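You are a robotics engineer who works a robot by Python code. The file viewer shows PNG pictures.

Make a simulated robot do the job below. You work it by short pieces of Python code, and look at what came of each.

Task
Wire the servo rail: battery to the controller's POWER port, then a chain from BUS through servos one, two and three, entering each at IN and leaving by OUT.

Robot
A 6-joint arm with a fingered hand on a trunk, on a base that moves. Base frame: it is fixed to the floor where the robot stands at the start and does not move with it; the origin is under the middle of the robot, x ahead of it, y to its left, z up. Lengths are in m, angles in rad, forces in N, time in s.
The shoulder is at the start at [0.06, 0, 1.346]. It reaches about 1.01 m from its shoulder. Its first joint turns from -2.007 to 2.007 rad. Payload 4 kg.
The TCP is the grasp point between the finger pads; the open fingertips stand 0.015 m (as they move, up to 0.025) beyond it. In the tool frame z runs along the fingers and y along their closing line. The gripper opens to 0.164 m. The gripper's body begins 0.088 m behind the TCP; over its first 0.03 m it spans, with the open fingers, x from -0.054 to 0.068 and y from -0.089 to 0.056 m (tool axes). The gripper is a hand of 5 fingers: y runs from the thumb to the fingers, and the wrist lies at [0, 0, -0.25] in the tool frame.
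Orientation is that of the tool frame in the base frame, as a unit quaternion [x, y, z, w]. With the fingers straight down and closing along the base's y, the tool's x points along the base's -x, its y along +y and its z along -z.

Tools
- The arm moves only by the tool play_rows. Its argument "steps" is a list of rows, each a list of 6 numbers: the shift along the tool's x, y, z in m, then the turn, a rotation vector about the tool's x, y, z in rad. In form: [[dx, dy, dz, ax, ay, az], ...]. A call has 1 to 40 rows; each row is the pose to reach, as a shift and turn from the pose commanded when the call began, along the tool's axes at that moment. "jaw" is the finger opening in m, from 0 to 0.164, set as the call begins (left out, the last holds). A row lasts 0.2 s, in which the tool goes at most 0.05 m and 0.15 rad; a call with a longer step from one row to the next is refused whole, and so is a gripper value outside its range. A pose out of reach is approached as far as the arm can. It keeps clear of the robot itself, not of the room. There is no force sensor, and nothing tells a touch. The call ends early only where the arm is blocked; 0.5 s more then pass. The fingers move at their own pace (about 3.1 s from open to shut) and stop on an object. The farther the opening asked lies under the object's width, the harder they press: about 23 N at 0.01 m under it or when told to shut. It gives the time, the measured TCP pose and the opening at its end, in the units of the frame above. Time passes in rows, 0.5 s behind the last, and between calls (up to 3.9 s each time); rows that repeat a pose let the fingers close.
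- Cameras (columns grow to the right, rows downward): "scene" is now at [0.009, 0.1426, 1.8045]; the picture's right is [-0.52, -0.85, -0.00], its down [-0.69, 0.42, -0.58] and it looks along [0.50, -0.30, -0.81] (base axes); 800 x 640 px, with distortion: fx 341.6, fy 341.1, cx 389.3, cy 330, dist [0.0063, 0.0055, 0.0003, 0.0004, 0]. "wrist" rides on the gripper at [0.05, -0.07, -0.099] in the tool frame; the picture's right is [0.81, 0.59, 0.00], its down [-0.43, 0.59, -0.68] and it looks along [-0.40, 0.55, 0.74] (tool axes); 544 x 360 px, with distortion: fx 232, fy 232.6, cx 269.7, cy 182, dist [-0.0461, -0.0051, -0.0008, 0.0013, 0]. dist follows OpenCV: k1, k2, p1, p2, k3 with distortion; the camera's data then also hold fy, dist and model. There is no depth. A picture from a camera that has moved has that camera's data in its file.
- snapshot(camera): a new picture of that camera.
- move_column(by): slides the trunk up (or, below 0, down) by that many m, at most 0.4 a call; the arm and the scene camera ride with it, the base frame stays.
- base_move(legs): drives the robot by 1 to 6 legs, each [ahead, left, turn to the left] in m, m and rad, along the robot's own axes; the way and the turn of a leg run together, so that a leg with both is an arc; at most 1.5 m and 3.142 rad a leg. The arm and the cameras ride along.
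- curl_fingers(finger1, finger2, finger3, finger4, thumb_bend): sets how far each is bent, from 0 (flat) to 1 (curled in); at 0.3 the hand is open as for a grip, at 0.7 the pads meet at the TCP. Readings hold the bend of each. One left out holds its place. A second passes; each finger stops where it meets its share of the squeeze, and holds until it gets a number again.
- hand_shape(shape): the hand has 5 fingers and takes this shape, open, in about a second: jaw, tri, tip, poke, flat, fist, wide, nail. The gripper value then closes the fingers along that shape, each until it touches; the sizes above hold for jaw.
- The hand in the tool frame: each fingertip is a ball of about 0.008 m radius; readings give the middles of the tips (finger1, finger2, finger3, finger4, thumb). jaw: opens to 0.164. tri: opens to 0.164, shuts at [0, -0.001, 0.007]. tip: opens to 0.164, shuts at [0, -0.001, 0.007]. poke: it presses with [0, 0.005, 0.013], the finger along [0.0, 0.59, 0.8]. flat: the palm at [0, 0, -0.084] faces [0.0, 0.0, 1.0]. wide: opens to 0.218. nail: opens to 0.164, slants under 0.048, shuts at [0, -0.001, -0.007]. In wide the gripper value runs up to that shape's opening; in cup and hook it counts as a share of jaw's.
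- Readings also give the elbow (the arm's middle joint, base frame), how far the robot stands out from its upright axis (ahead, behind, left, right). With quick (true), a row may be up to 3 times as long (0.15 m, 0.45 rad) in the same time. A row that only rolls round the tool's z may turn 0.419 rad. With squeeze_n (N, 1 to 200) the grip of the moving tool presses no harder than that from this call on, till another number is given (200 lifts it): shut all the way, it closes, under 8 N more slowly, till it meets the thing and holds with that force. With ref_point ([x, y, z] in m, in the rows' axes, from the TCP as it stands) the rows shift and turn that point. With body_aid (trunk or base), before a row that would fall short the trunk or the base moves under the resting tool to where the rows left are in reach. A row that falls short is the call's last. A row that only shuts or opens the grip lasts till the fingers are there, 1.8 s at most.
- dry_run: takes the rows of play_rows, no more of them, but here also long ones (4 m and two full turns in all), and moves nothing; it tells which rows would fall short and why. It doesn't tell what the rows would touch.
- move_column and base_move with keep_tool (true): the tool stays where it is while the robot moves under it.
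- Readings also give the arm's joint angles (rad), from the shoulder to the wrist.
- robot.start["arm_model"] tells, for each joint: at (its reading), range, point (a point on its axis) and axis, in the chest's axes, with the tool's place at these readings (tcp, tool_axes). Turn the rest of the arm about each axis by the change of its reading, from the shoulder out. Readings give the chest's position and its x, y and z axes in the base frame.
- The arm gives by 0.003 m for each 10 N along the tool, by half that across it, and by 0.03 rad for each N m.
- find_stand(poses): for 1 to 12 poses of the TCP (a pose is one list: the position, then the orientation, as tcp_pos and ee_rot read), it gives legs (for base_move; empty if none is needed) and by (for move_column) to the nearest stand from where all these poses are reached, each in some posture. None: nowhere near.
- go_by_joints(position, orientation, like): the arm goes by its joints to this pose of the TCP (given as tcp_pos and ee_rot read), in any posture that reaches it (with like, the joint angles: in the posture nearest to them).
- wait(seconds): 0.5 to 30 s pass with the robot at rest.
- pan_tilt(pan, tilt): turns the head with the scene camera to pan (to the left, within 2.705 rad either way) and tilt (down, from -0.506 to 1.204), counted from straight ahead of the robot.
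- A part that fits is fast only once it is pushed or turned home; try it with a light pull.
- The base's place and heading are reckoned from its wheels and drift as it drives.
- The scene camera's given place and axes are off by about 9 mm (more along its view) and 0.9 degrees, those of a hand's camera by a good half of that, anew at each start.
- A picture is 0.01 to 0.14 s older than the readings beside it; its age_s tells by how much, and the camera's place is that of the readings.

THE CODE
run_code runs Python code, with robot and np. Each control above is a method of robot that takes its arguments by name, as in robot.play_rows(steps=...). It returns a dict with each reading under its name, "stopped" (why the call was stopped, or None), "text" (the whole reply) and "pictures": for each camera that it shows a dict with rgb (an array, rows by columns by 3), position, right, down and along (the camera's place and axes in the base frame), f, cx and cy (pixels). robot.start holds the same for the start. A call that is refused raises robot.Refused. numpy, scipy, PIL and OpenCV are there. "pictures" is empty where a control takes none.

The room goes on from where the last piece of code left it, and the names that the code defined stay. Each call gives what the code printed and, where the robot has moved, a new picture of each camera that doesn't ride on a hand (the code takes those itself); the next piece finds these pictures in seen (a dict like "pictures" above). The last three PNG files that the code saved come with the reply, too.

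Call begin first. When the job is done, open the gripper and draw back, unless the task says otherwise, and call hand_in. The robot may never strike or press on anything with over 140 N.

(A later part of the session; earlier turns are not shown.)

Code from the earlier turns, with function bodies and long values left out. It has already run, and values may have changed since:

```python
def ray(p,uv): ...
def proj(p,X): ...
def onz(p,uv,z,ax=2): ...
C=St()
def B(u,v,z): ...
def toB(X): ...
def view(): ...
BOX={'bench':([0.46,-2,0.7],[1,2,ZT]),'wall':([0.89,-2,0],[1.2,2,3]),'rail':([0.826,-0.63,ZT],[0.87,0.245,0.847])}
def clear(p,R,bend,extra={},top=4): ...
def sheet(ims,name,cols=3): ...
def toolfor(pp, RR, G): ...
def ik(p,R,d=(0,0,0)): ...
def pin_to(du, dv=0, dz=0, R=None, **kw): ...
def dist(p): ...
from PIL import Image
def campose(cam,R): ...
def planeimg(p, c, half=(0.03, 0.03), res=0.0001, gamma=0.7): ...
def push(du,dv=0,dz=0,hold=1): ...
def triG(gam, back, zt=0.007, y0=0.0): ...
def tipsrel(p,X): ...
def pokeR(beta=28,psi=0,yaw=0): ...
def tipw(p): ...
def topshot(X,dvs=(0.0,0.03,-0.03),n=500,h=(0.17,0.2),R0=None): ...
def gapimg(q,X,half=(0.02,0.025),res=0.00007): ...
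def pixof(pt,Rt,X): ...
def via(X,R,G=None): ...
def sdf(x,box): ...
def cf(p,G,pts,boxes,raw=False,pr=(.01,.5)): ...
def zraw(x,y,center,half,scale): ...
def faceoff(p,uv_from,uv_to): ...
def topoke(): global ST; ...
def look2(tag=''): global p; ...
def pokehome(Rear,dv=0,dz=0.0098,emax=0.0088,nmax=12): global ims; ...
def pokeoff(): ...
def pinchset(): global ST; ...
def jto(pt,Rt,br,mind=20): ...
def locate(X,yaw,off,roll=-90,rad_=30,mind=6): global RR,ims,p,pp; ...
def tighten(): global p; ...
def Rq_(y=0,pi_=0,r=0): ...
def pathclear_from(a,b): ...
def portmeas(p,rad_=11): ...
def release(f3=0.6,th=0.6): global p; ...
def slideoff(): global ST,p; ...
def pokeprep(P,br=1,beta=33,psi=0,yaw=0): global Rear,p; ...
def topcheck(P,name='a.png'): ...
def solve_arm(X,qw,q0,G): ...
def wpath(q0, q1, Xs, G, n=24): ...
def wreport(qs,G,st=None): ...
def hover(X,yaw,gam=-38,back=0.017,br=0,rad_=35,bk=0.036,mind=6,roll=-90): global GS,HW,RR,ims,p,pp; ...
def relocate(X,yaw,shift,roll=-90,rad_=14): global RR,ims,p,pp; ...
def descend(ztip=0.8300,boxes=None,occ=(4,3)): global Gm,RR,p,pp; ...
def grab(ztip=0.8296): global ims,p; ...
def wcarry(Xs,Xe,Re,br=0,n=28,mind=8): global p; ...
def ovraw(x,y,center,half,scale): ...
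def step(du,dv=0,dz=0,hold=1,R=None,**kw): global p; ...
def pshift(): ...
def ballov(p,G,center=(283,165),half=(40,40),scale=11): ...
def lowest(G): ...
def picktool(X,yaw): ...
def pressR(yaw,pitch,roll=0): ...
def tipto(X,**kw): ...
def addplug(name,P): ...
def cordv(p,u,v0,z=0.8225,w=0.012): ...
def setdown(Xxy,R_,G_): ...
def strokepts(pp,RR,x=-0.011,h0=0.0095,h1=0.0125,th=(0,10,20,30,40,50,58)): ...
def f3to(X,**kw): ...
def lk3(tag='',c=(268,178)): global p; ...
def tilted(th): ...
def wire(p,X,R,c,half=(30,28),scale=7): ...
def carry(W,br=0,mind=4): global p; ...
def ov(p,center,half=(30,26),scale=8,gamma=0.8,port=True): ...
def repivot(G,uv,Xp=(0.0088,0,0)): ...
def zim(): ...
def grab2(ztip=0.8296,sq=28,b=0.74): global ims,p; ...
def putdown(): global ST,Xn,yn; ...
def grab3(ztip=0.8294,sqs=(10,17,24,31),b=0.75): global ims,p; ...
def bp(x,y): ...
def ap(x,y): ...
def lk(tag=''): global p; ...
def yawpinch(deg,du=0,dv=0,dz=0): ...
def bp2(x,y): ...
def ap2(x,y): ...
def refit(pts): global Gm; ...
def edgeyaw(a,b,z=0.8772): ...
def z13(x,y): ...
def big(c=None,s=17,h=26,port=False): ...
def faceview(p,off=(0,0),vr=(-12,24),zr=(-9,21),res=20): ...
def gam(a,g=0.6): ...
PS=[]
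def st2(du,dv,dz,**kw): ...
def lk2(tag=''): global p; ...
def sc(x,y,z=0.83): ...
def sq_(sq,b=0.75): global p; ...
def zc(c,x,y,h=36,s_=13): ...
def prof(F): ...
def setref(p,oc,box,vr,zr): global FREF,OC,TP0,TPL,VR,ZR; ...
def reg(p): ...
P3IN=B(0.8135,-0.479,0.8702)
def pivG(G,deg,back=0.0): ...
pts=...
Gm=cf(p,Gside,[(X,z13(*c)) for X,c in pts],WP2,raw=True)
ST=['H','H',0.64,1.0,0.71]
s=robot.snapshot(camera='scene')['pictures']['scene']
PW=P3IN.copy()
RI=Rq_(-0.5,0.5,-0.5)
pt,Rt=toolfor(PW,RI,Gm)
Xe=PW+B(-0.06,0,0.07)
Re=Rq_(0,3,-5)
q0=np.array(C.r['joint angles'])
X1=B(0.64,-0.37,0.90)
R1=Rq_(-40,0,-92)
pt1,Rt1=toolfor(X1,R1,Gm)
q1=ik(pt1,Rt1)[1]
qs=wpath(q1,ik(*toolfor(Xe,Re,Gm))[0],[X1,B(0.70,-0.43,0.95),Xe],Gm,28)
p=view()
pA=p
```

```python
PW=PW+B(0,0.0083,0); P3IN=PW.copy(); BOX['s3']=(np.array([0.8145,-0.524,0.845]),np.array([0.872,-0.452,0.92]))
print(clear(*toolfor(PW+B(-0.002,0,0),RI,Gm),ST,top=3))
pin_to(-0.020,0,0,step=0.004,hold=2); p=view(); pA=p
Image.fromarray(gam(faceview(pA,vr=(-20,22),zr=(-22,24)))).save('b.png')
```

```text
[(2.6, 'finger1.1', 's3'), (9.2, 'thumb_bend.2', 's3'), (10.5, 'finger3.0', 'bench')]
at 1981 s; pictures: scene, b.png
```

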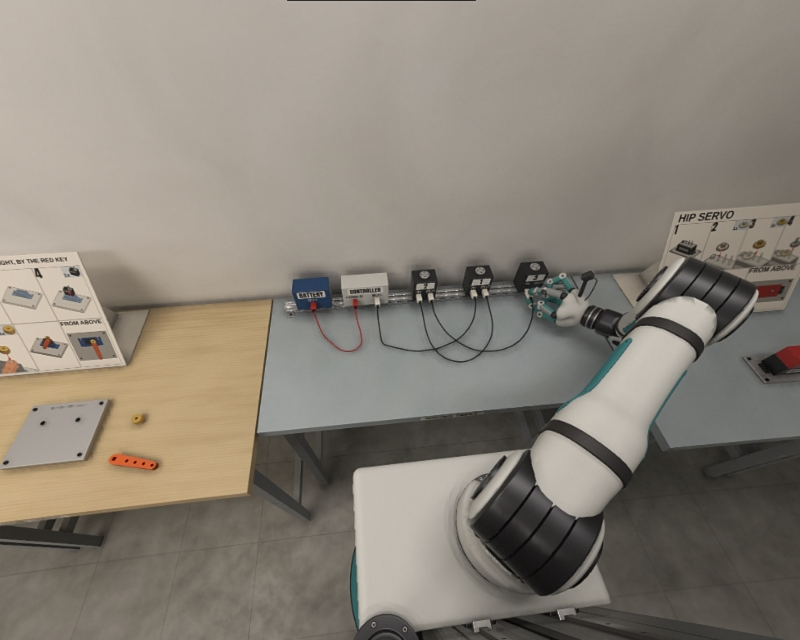

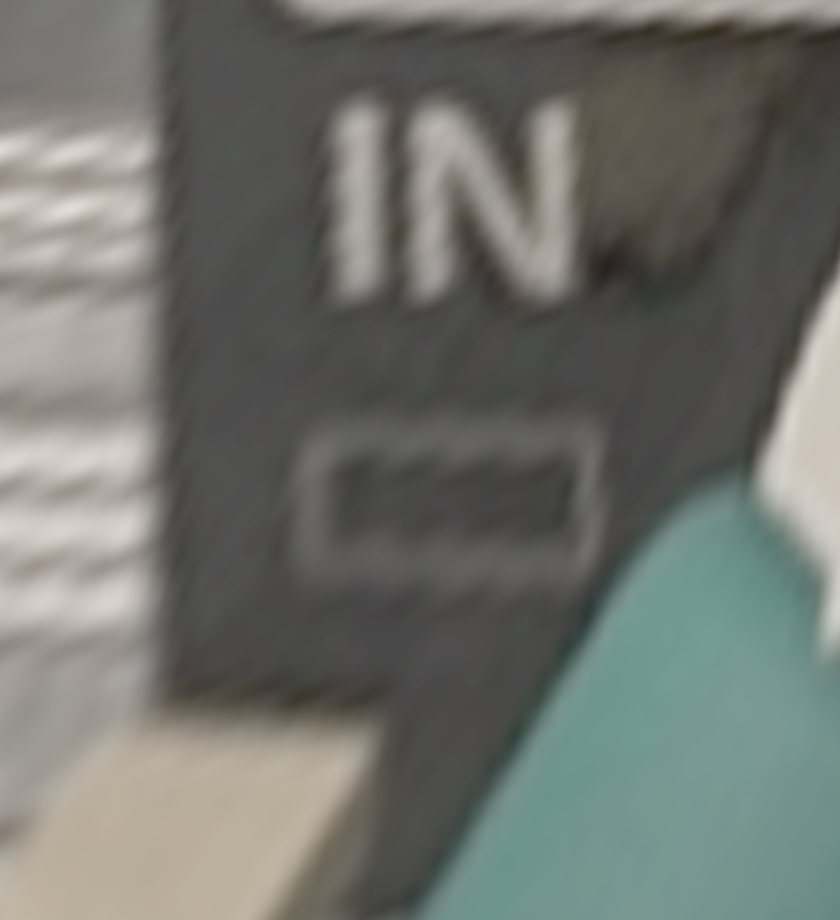

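```python
setref(pA,(451,501),(320,90,585,315),(-20,22),(-22,24)); pref=p; SHP=np.array([0.006,-0.003,0.0023]); CEN=(293,142); OVP=[x for x,_ in pts[:5]]
ims=[]
for du in (-15,-13,-11.8,-10.8): st2(du,-1.0,-2.0)
sheet(ims,'a.png',4)
```

```text
(-15, -1.0, -2.0) err [0.8 1.  0.6] tips [[-8.2, 17.9, 9.1], [0.0, -5.2, 3.7]] shift [0. 0.]
   reg -0.75 -0.3 0.98
(-13, -1.0, -2.0) err [-0.4  1.7  0.8] tips [[-8.2, 17.9, 9.1], [0.0, -5.2, 3.7]] shift [ 0.2 -0.2]
   reg -2.35 1.6 0.98
(-11.8, -1.0, -2.0) err [0.7 1.  0.6] tips [[-8.2, 17.9, 9.1], [0.0, -5.2, 3.7]] shift [0. 0.]
   reg -0.05 -0.05 0.96
(-10.8, -1.0, -2.0) err [0.1 0.4 0.3] tips [[-8.2, 17.9, 9.1], [0.0, -5.2, 3.7]] shift [-0.2  0. ]
   reg -1.6 0.25 0.97
at 1983 s; pictures: scene, a.png
```

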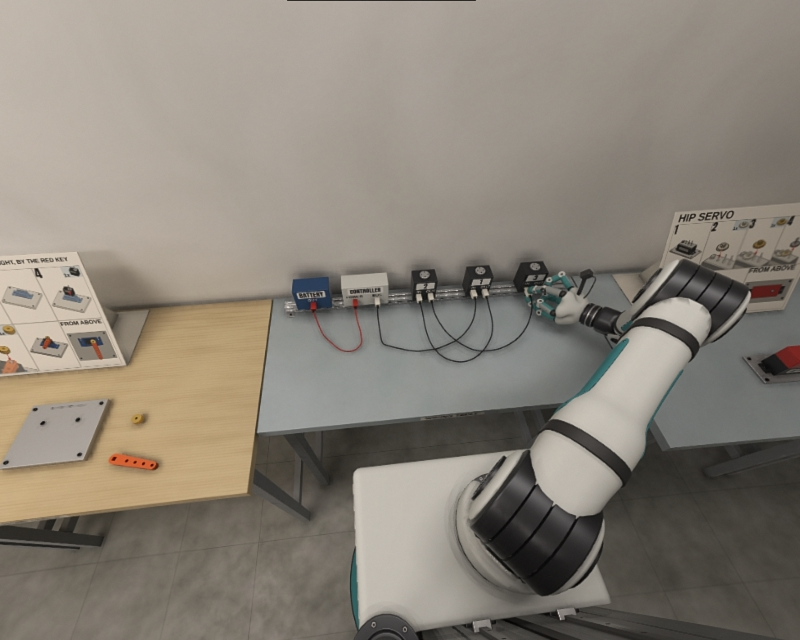

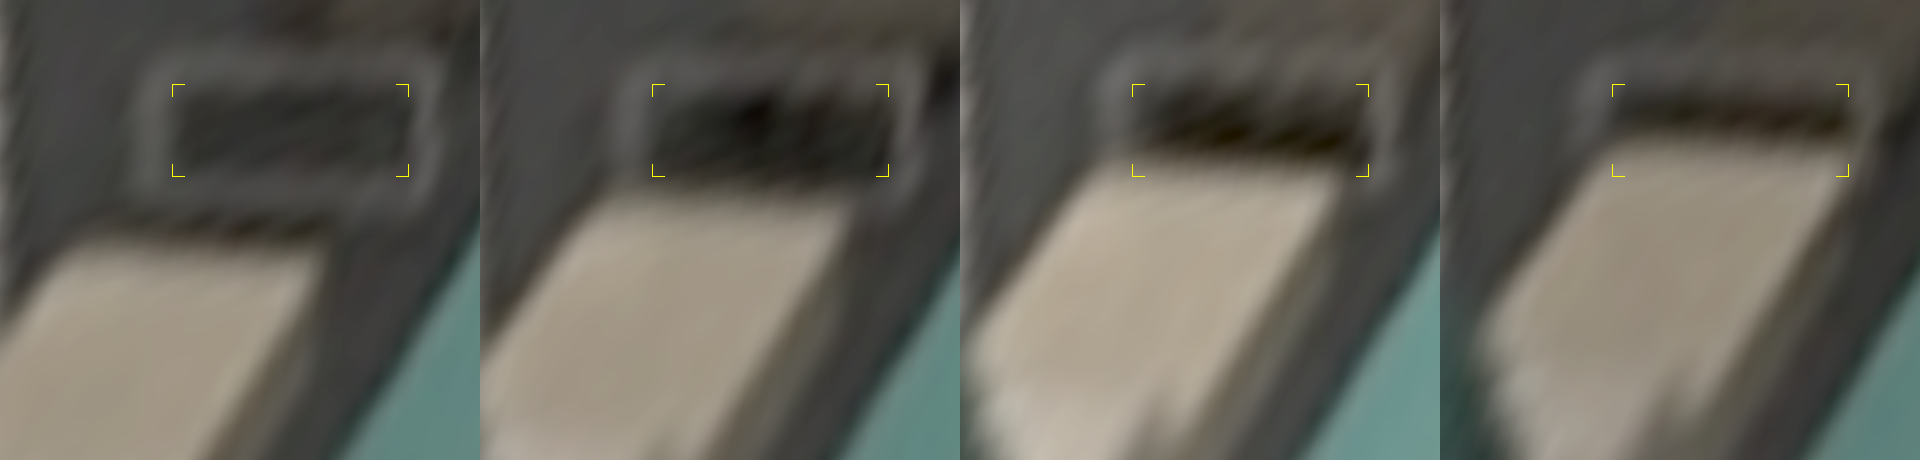

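```python
RI=Rq_(-0.5,0.5,-2); ims=[]
for du in (-10.8,-9.9,-9.1,-8.3): st2(du,0.7,-2.0)
sheet(ims,'a.png',4)
```

```text
(-10.8, 0.7, -2.0) err [-0.1  0.2  0.4] tips [[-8.2, 17.9, 9.1], [0.0, -5.2, 3.7]] shift [-0.2  0. ]
   reg -1.8 2.4 0.96
(-9.9, 0.7, -2.0) err [0.1 1.6 0.6] tips [[-8.6, 17.3, 9.5], [0.0, -5.2, 3.7]] shift [-0.2  1. ]
   reg -2.25 0.8 0.96
(-9.1, 0.7, -2.0) err [-0.6  1.6  0.4] tips [[-8.6, 17.3, 9.5], [0.0, -5.2, 3.7]] shift [-0.6  1. ]
   reg -2.5 0.75 0.95
(-8.3, 0.7, -2.0) err [-1.1  1.3  0.2] tips [[-9.3, 16.3, 8.7], [0.0, -5.2, 3.7]] shift [-1.   1.2]
   reg -2.5 0.8 0.96
at 1985 s; pictures: scene, a.png
```

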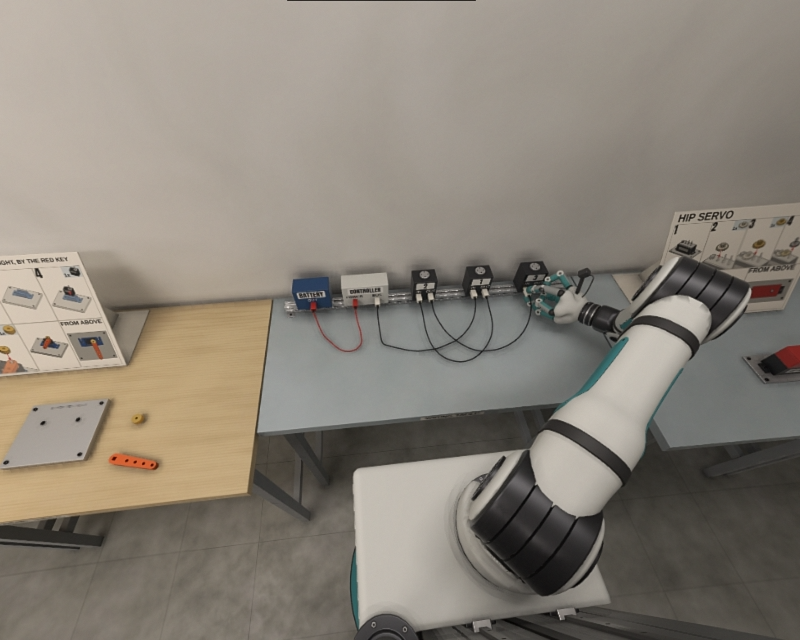

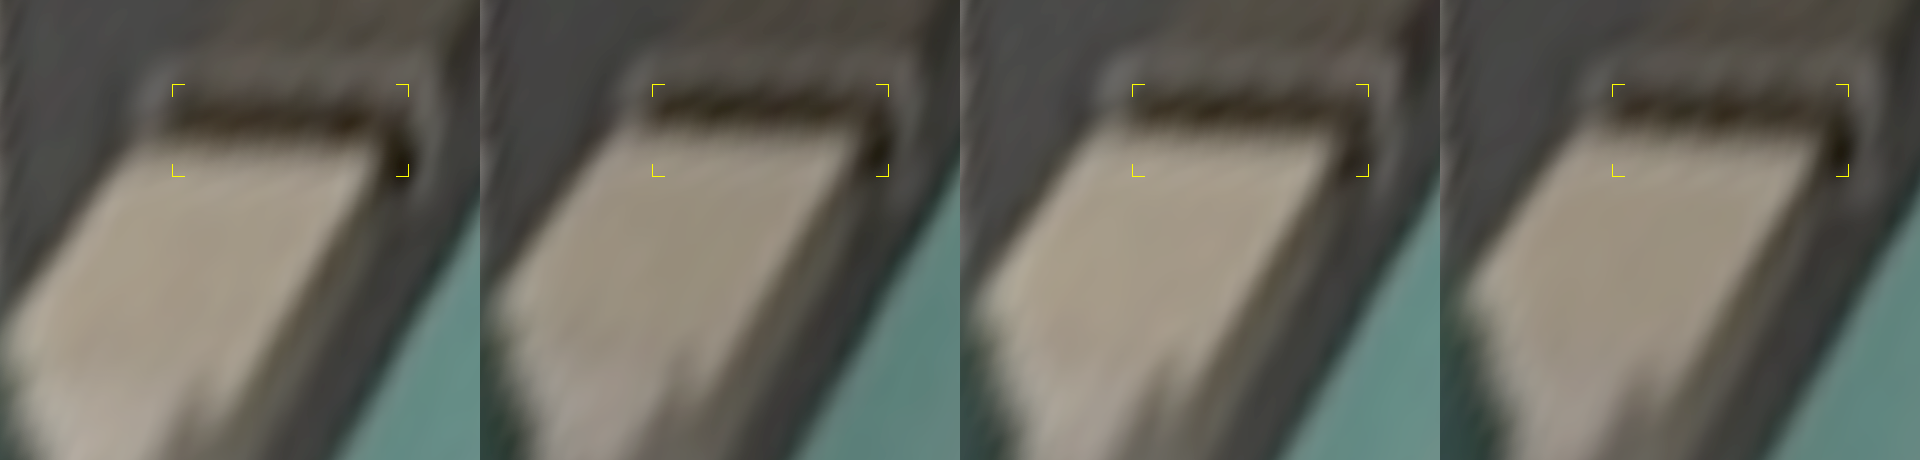

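```python
import inspect
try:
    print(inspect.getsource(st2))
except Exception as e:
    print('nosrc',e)
ims=[]
r=st2(-11.5,0.7,-2.0); print(type(r))
```

```text
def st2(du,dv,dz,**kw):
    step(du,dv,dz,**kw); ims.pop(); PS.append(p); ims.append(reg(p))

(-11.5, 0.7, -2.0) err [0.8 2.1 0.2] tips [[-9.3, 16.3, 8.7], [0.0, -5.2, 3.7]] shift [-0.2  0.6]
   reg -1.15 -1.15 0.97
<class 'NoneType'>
at 1986 s; pictures: scene
```

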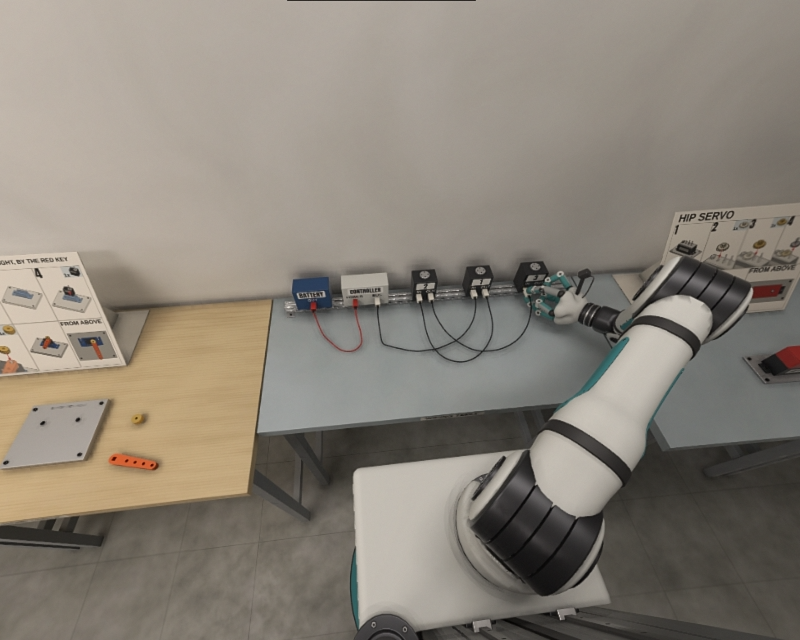

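```python
st2(-11.5,-0.6,0.4); st2(-10.5,-0.6,0.4); st2(-9.6,-0.6,0.4)
sheet(ims,'a.png',4)
```

```text
(-11.5, -0.6, 0.4) err [0.3 1.6 1.1] tips [[-9.3, 16.3, 8.7], [0.0, -5.2, 3.7]] shift [-0.2  0.6]
   reg -0.35 -0.6 0.95
(-10.5, -0.6, 0.4) err [-0.1  1.6  0.6] tips [[-9.3, 16.3, 8.7], [0.0, -5.2, 3.7]] shift [-0.2  0.4]
   reg -1.25 -0.5 0.95
(-9.6, -0.6, 0.4) err [-0.7  1.2  1.1] tips [[-8.6, 16.7, 9.2], [0.0, -5.2, 3.7]] shift [-0.2  1. ]
   reg -1.1 1.0 0.94
at 1988 s; pictures: scene, a.png
```

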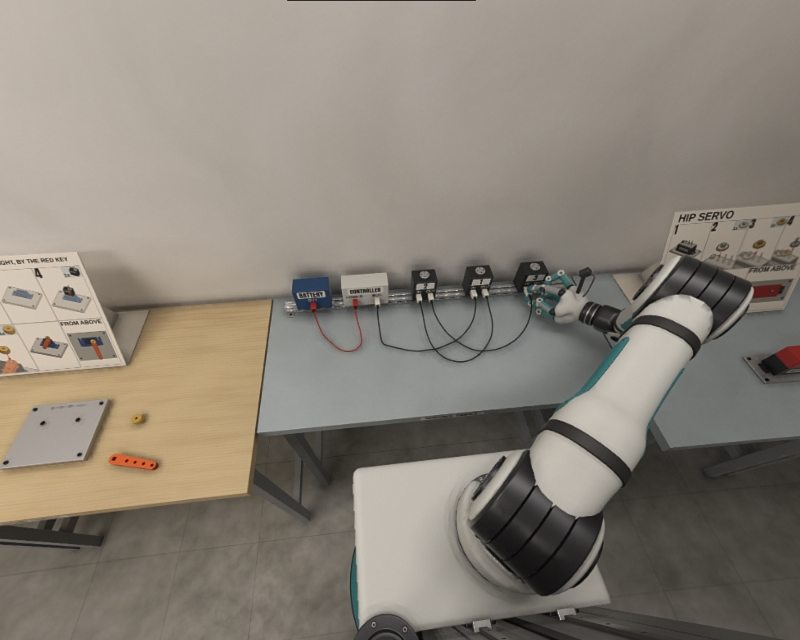

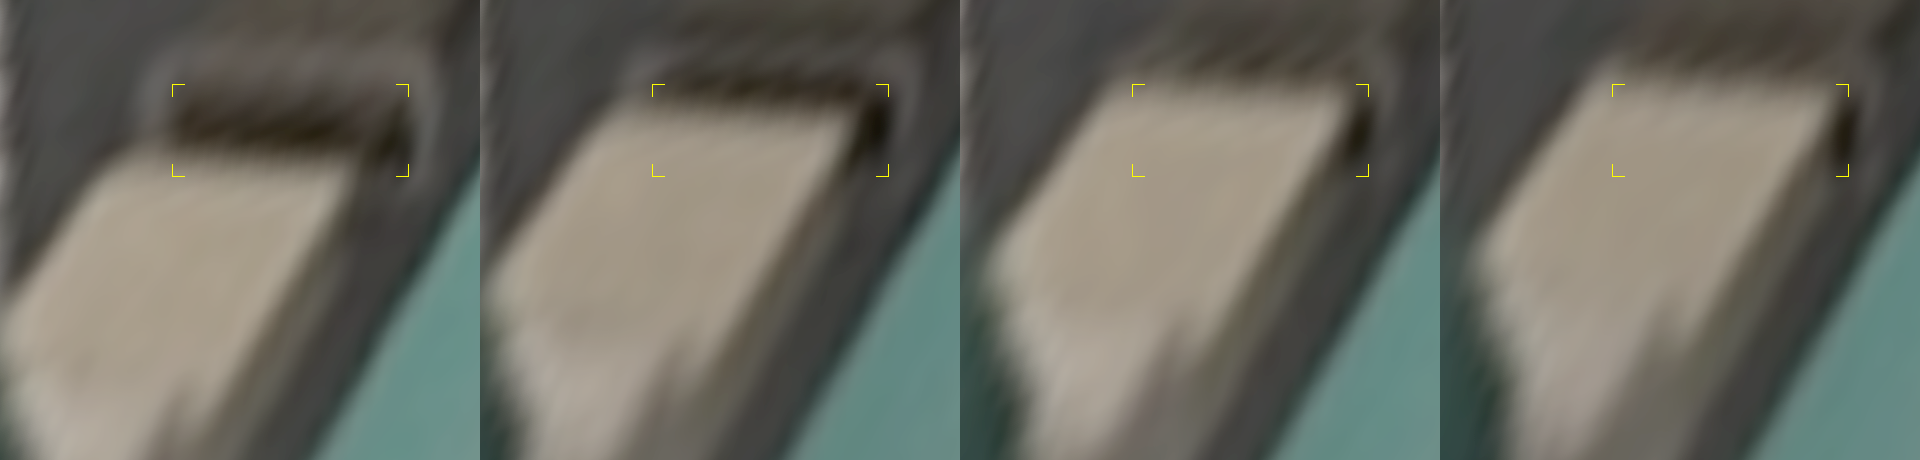

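```python
ims=[]
st2(-11.2,-0.8,0.3); st2(-11.2,-1.5,0.1); st2(-10.3,-1.5,0.1); st2(-9.4,-1.5,0.1)
sheet(ims,'a.png',4)
```

```text
(-11.2, -0.8, 0.3) err [-0.1  0.7  0.7] tips [[-8.6, 16.7, 9.2], [0.0, -5.2, 3.7]] shift [-0.4  0.2]
   reg -1.75 0.15 0.95
(-11.2, -1.5, 0.1) err [0.9 0.5 1. ] tips [[-8.6, 16.7, 9.2], [0.0, -5.2, 3.7]] shift [-0.2  0.6]
   reg -0.8 -0.35 0.96
(-10.3, -1.5, 0.1) err [-0.5  1.3  1.1] tips [[-8.6, 16.7, 9.2], [0.0, -5.2, 3.7]] shift [-0.2  0.8]
   reg -3.35 3.3 0.95
(-9.4, -1.5, 0.1) err [-0.   1.1  0.3] tips [[-8.6, 16.7, 9.2], [0.0, -5.2, 3.7]] shift [-0.4  0.8]
   reg -0.75 0.45 0.95
at 1990 s; pictures: scene, a.png
```

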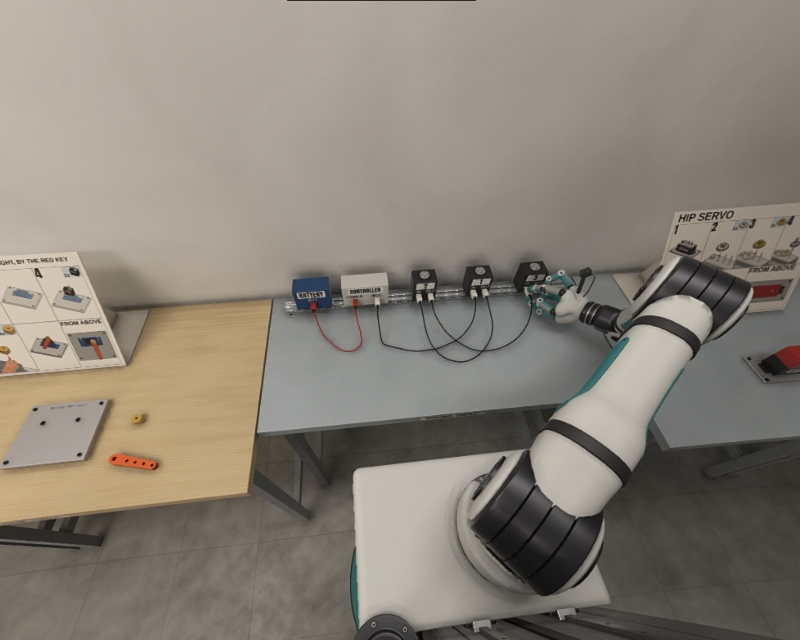

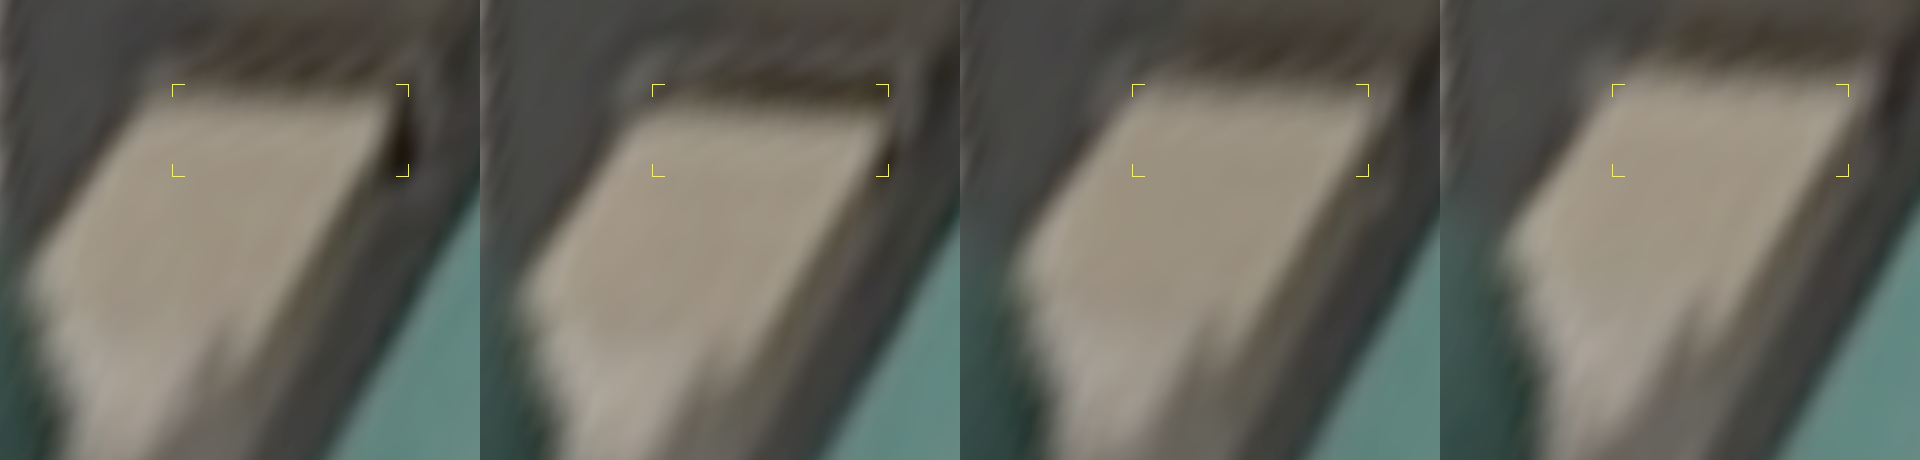

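```python
ims=[]
st2(-10.4,-1.3,-0.6); st2(-9.5,-1.3,-0.6); st2(-8.6,-1.3,-0.6); st2(-7.8,-1.3,-0.6)
sheet(ims,'a.png',4)
```

```text
(-10.4, -1.3, -0.6) err [0.9 1.  0.8] tips [[-8.6, 16.7, 9.2], [0.0, -5.2, 3.7]] shift [-0.2  0.6]
   reg -0.75 0.5 0.95
(-9.5, -1.3, -0.6) err [-0.   1.1  0.8] tips [[-8.6, 16.7, 9.2], [0.0, -5.2, 3.7]] shift [-0.2  0.6]
   reg -0.8 0.55 0.95
(-8.6, -1.3, -0.6) err [-0.5  1.   0.7] tips [[-8.6, 16.7, 9.2], [0.0, -5.2, 3.7]] shift [-0.6  0.8]
   reg -0.8 0.55 0.95
(-7.8, -1.3, -0.6) err [-2.2  1.   1. ] tips [[-8.6, 16.7, 9.2], [0.0, -5.2, 3.7]] shift [-1.2  1.2]
   reg -2.7 3.35 0.94
at 1992 s; pictures: scene, a.png
```

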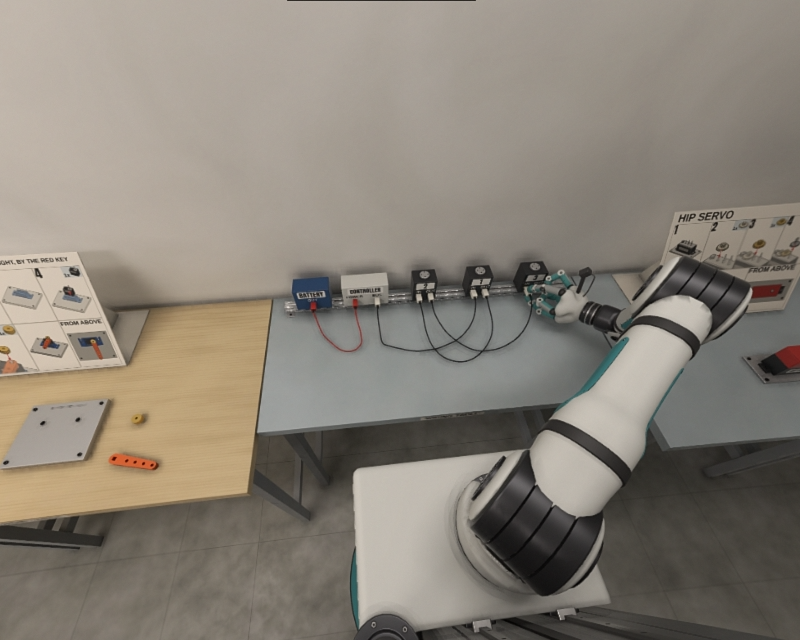

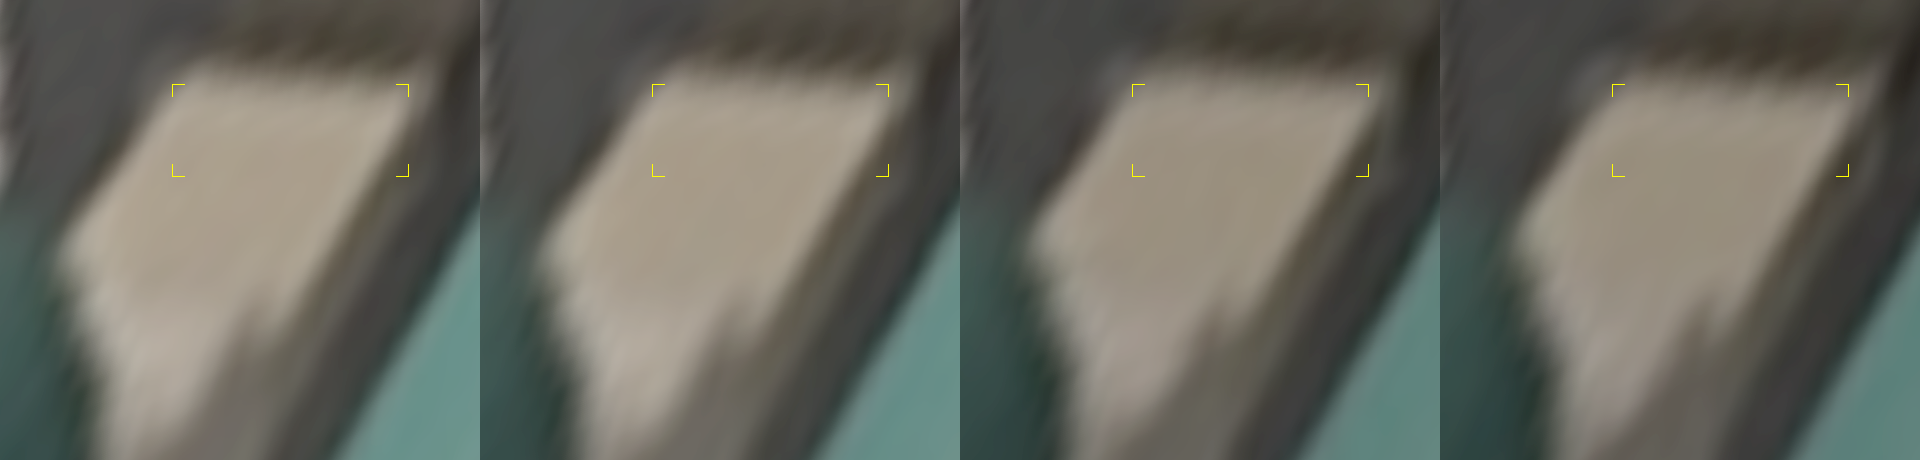

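```python
ims=[]
st2(-11.8,-1.2,-0.6); st2(-11.8,-0.9,-0.6); st2(-10.8,-0.9,-0.6); st2(-10.0,-0.9,-0.6)
sheet(ims,'a.png',4)
```

```text
(-11.8, -1.2, -0.6) err [1.  0.8 1.9] tips [[-8.6, 16.7, 9.2], [0.0, -5.2, 3.7]] shift [-0.2  0.4]
   reg -0.6 -0.25 0.95
(-11.8, -0.9, -0.6) err [1.  0.6 1.6] tips [[-8.6, 16.7, 9.2], [0.0, -5.2, 3.7]] shift [0.  0.4]
   reg -0.55 -0.45 0.95
(-10.8, -0.9, -0.6) err [-0.3  1.9  0.3] tips [[-8.6, 16.7, 9.2], [0.0, -5.2, 3.7]] shift [-0.2 -0.2]
   reg -1.55 0.95 0.95
(-10.0, -0.9, -0.6) err [-0.1  2.1  1.4] tips [[-8.6, 16.7, 9.2], [0.0, -5.2, 3.7]] shift [-0.4  0. ]
   reg -2.4 -0.2 0.95
at 1995 s; pictures: scene, a.png
```

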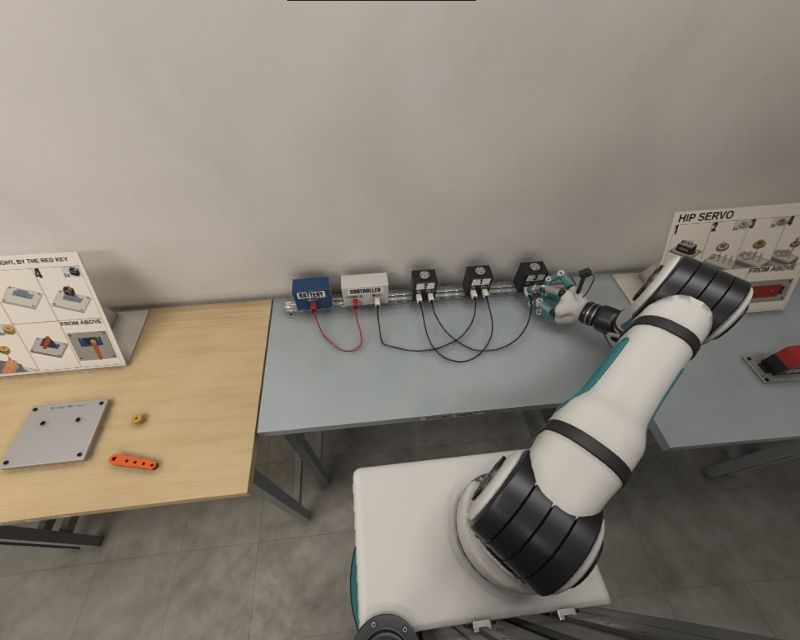

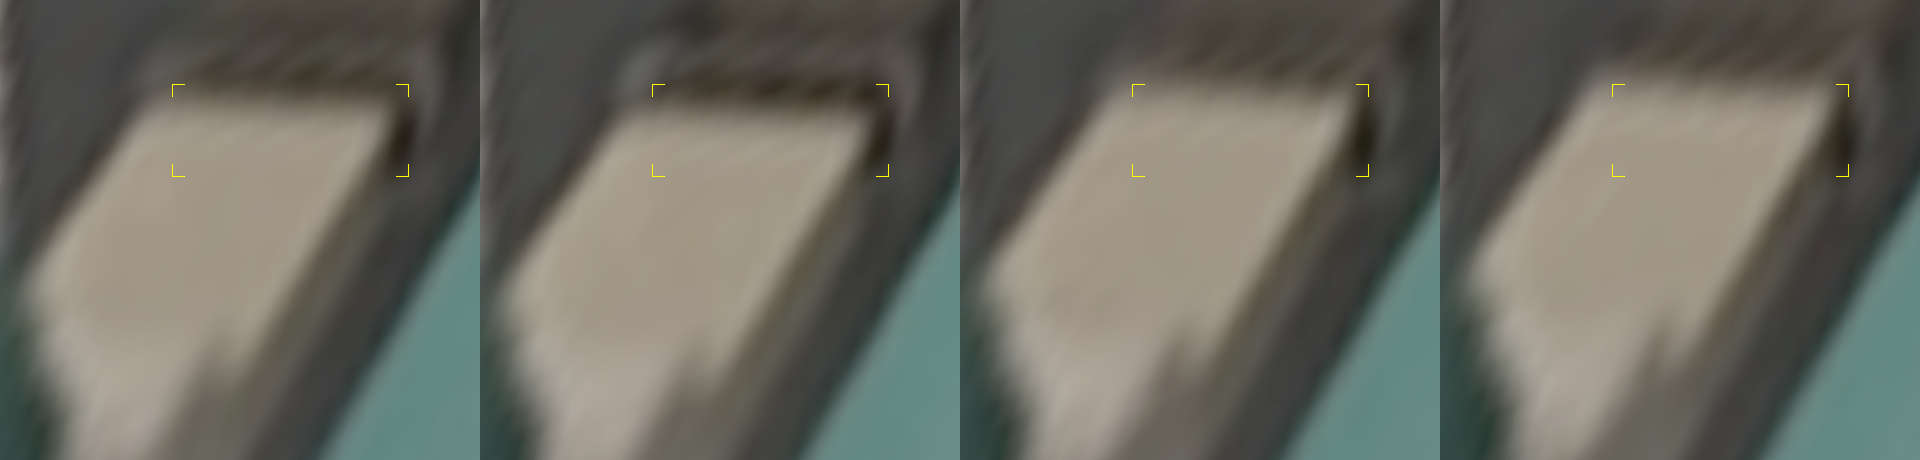

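```python
ims=[]
st2(-11.0,-1.5,-0.7); st2(-10.2,-1.5,-0.7); st2(-9.3,-1.5,-0.7); st2(-8.4,-1.5,-0.7)
sheet(ims,'a.png',4)
```

```text
(-11.0, -1.5, -0.7) err [-0.6  1.8  0.9] tips [[-8.6, 16.7, 9.2], [0.0, -5.2, 3.7]] shift [-0.2  0.4]
   reg -2.8 0.65 0.96
(-10.2, -1.5, -0.7) err [-0.5  1.5  1.1] tips [[-8.6, 16.7, 9.2], [0.0, -5.2, 3.7]] shift [-0.4 -0.2]
   reg -2.4 1.2 0.96
(-9.3, -1.5, -0.7) err [0.4 1.  1.4] tips [[-8.6, 16.7, 9.2], [0.0, -5.2, 3.7]] shift [-0.6  0.2]
   reg -0.85 -0.55 0.95
(-8.4, -1.5, -0.7) err [-0.   1.   1.3] tips [[-8.6, 16.7, 9.2], [0.0, -5.2, 3.7]] shift [-1.   0.6]
   reg -0.85 -0.55 0.96
at 1997 s; pictures: scene, a.png
```

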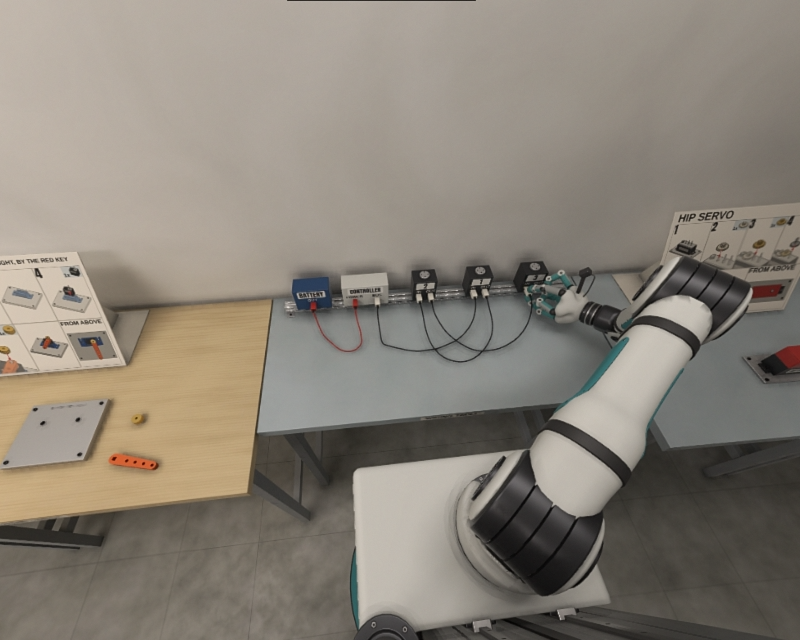

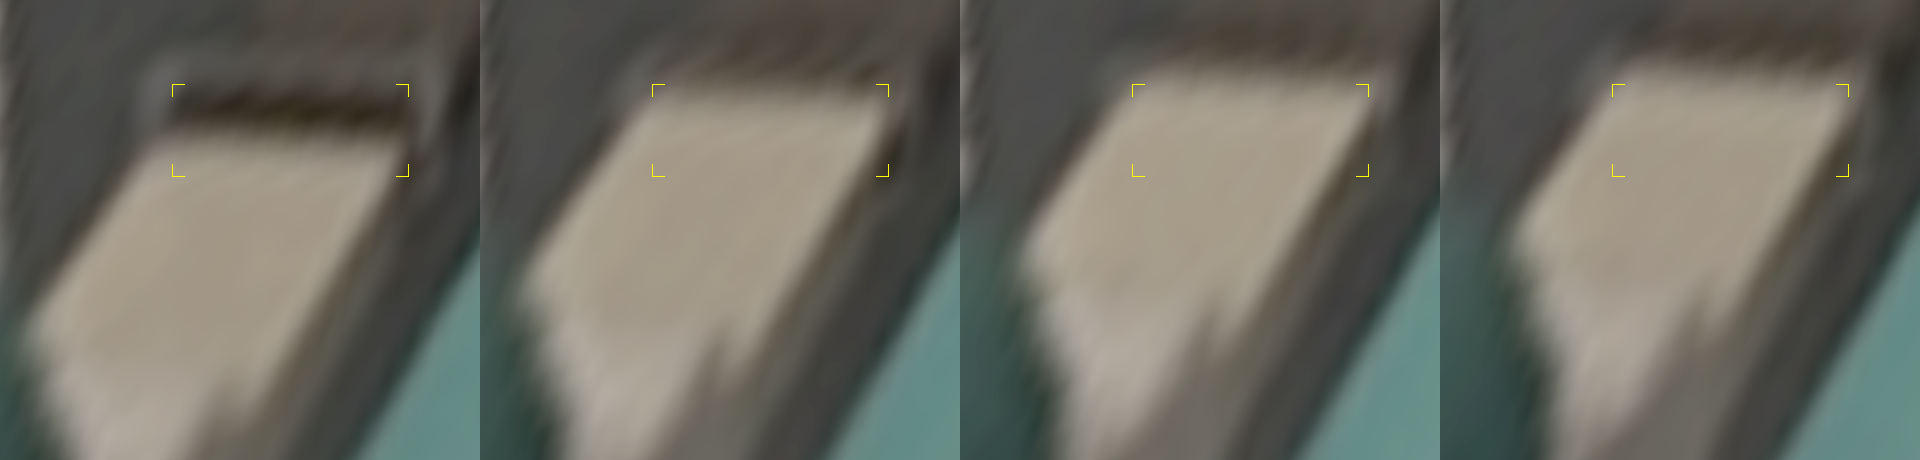

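```python
ims=[]
st2(-7.5,-1.4,-0.8); st2(-6.5,-1.3,-0.8); st2(-5.5,-1.2,-0.8)
ims.append(ov(p,CEN,(24,24),10,gamma=0.6,port=False))
sheet(ims,'a.png',4)
```

```text
(-7.5, -1.4, -0.8) err [-0.8  0.5  0.7] tips [[-8.6, 16.7, 9.2], [0.0, -5.2, 3.7]] shift [-1.8  1. ]
   reg -0.4 1.4 0.95
(-6.5, -1.3, -0.8) err [-0.6 -0.3  0.6] tips [[-8.6, 16.7, 9.2], [0.0, -5.2, 3.7]] shift [-3.   1.8]
   reg 0.5 -0.15 0.94
(-5.5, -1.2, -0.8) err [-1.2 -0.8  0.6] tips [[-8.6, 16.7, 9.2], [0.0, -5.2, 3.7]] shift [-3.6  2. ]
   reg 0.2 0.1 0.94
Traceback (most recent call last):
  File "code444", line 4, in <module>
    sheet(ims,'a.png',4)
    ~~~~~^^^^^^^^^^^^^^^
  File "code26", line 73, in sheet
    Image.fromarray(np.vstack([np.hstack(ims[i:i+cols]) for i in range(0,len(ims),cols)])).save(name)
                               ~~~~~~~~~^^^^^^^^^^^^^^^
ValueError: all the input array dimensions except for the concatenation axis must match exactly, but along dimension 0, the array at index 0 has size 460 and the array at index 3 has size 480
at 1998 s; pictures: scene
```

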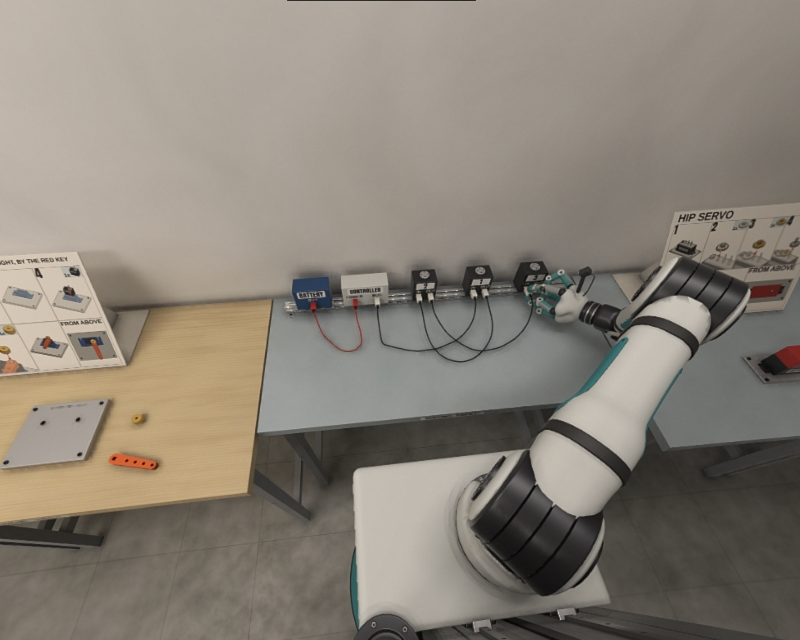

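```python
last=ims.pop(); sheet(ims,'a.png',4)
sheet([ov(PS[-7],CEN,(40,40),8,gamma=0.6,port=False),ov(p,CEN,(40,40),8,gamma=0.6,port=False)],'b.png',2)
```

```text
at 1998 s; pictures: a.png, b.png
```

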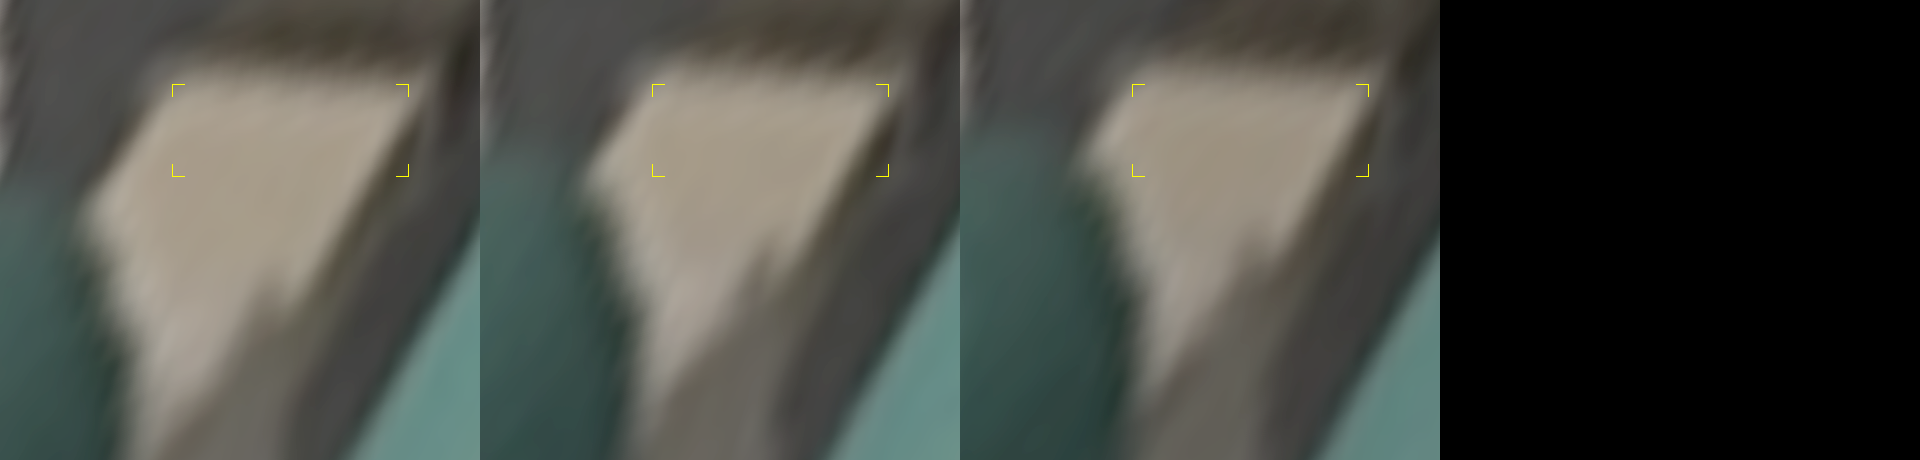

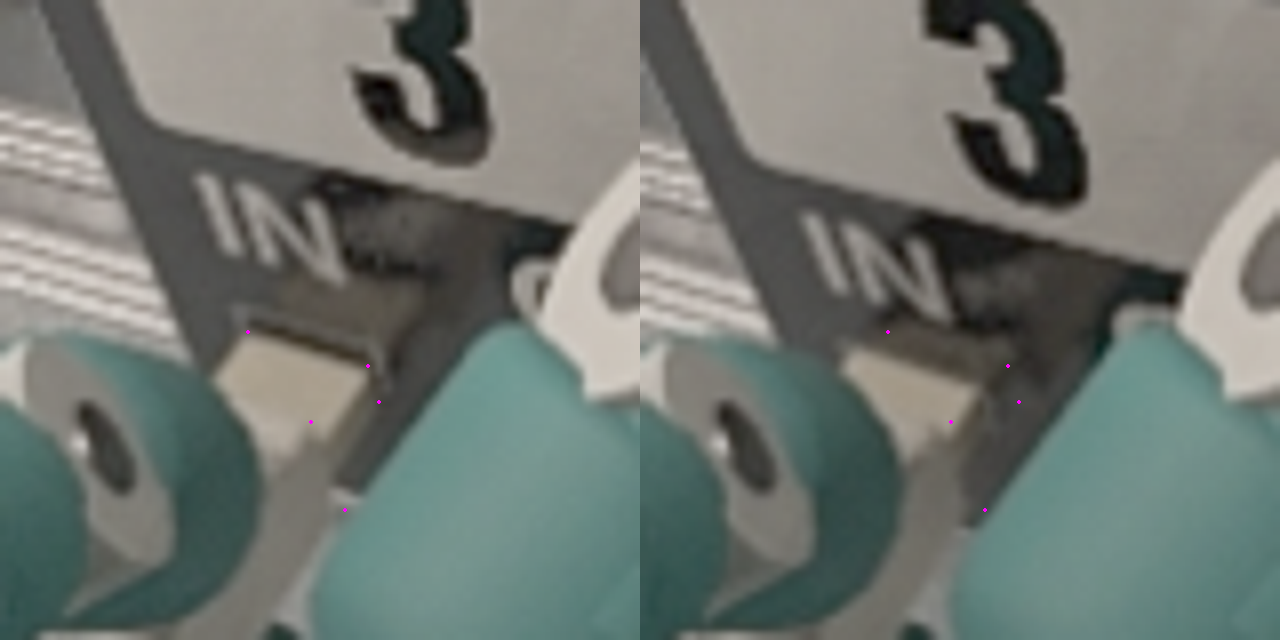

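```python
ims=ims[-1:]
st2(-4.5,-0.8,-0.8); st2(-3.6,-0.5,-0.8)
sheet(ims,'a.png',3)
```

```text
(-4.5, -0.8, -0.8) err [-2.5 -0.8  0.5] tips [[-8.6, 16.7, 9.2], [0.0, -5.2, 3.7]] shift [-3.4  2.4]
   reg -0.95 1.65 0.94
(-3.6, -0.5, -0.8) err [-3.1  0.4  0.8] tips [[-8.6, 16.7, 9.2], [0.0, -5.2, 3.7]] shift [-3.4  3.2]
   reg -2.6 2.25 0.93
at 1999 s; pictures: scene, a.png
```

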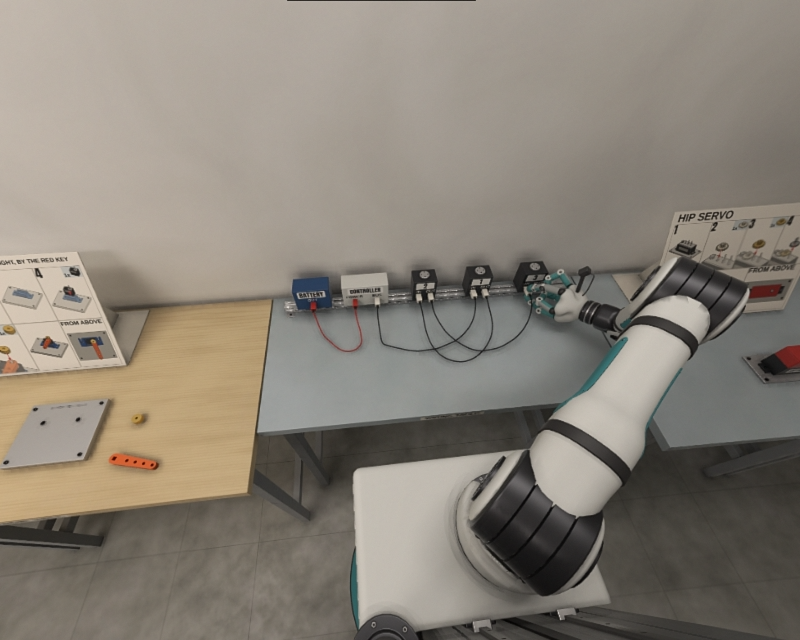

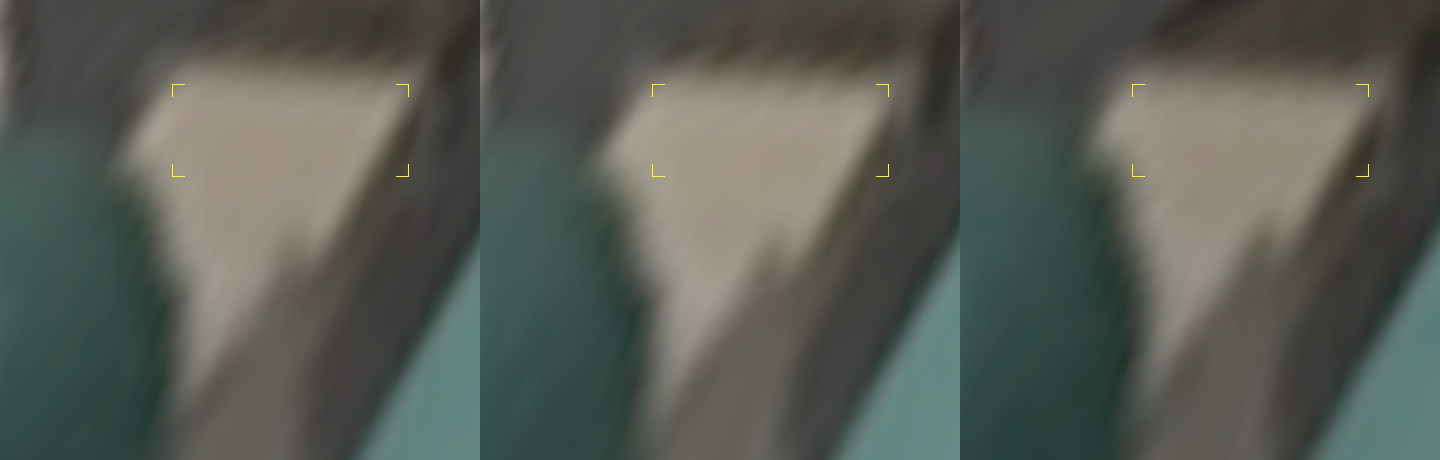

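```python
ims=[]
st2(-5.6,-0.6,-0.6)
a=ims[-1]; ims=[]
release(0.58,0.58); ST=['H','H',0.58,1.0,0.58]
b=reg(p)
sheet([a,b],'a.png',2); sheet(ims,'b.png',1)
```

```text
(-5.6, -0.6, -0.6) err [-1.5  0.6  0.6] tips [[-8.6, 16.7, 9.2], [0.0, -5.2, 3.7]] shift [-3.2  3.2]
   reg -2.35 2.3 0.93
[0.75, 0.75, 0.6, 1.0, 0.54]
   reg -0.55 -0.55 0.97
at 2002 s; pictures: scene, a.png, b.png
```

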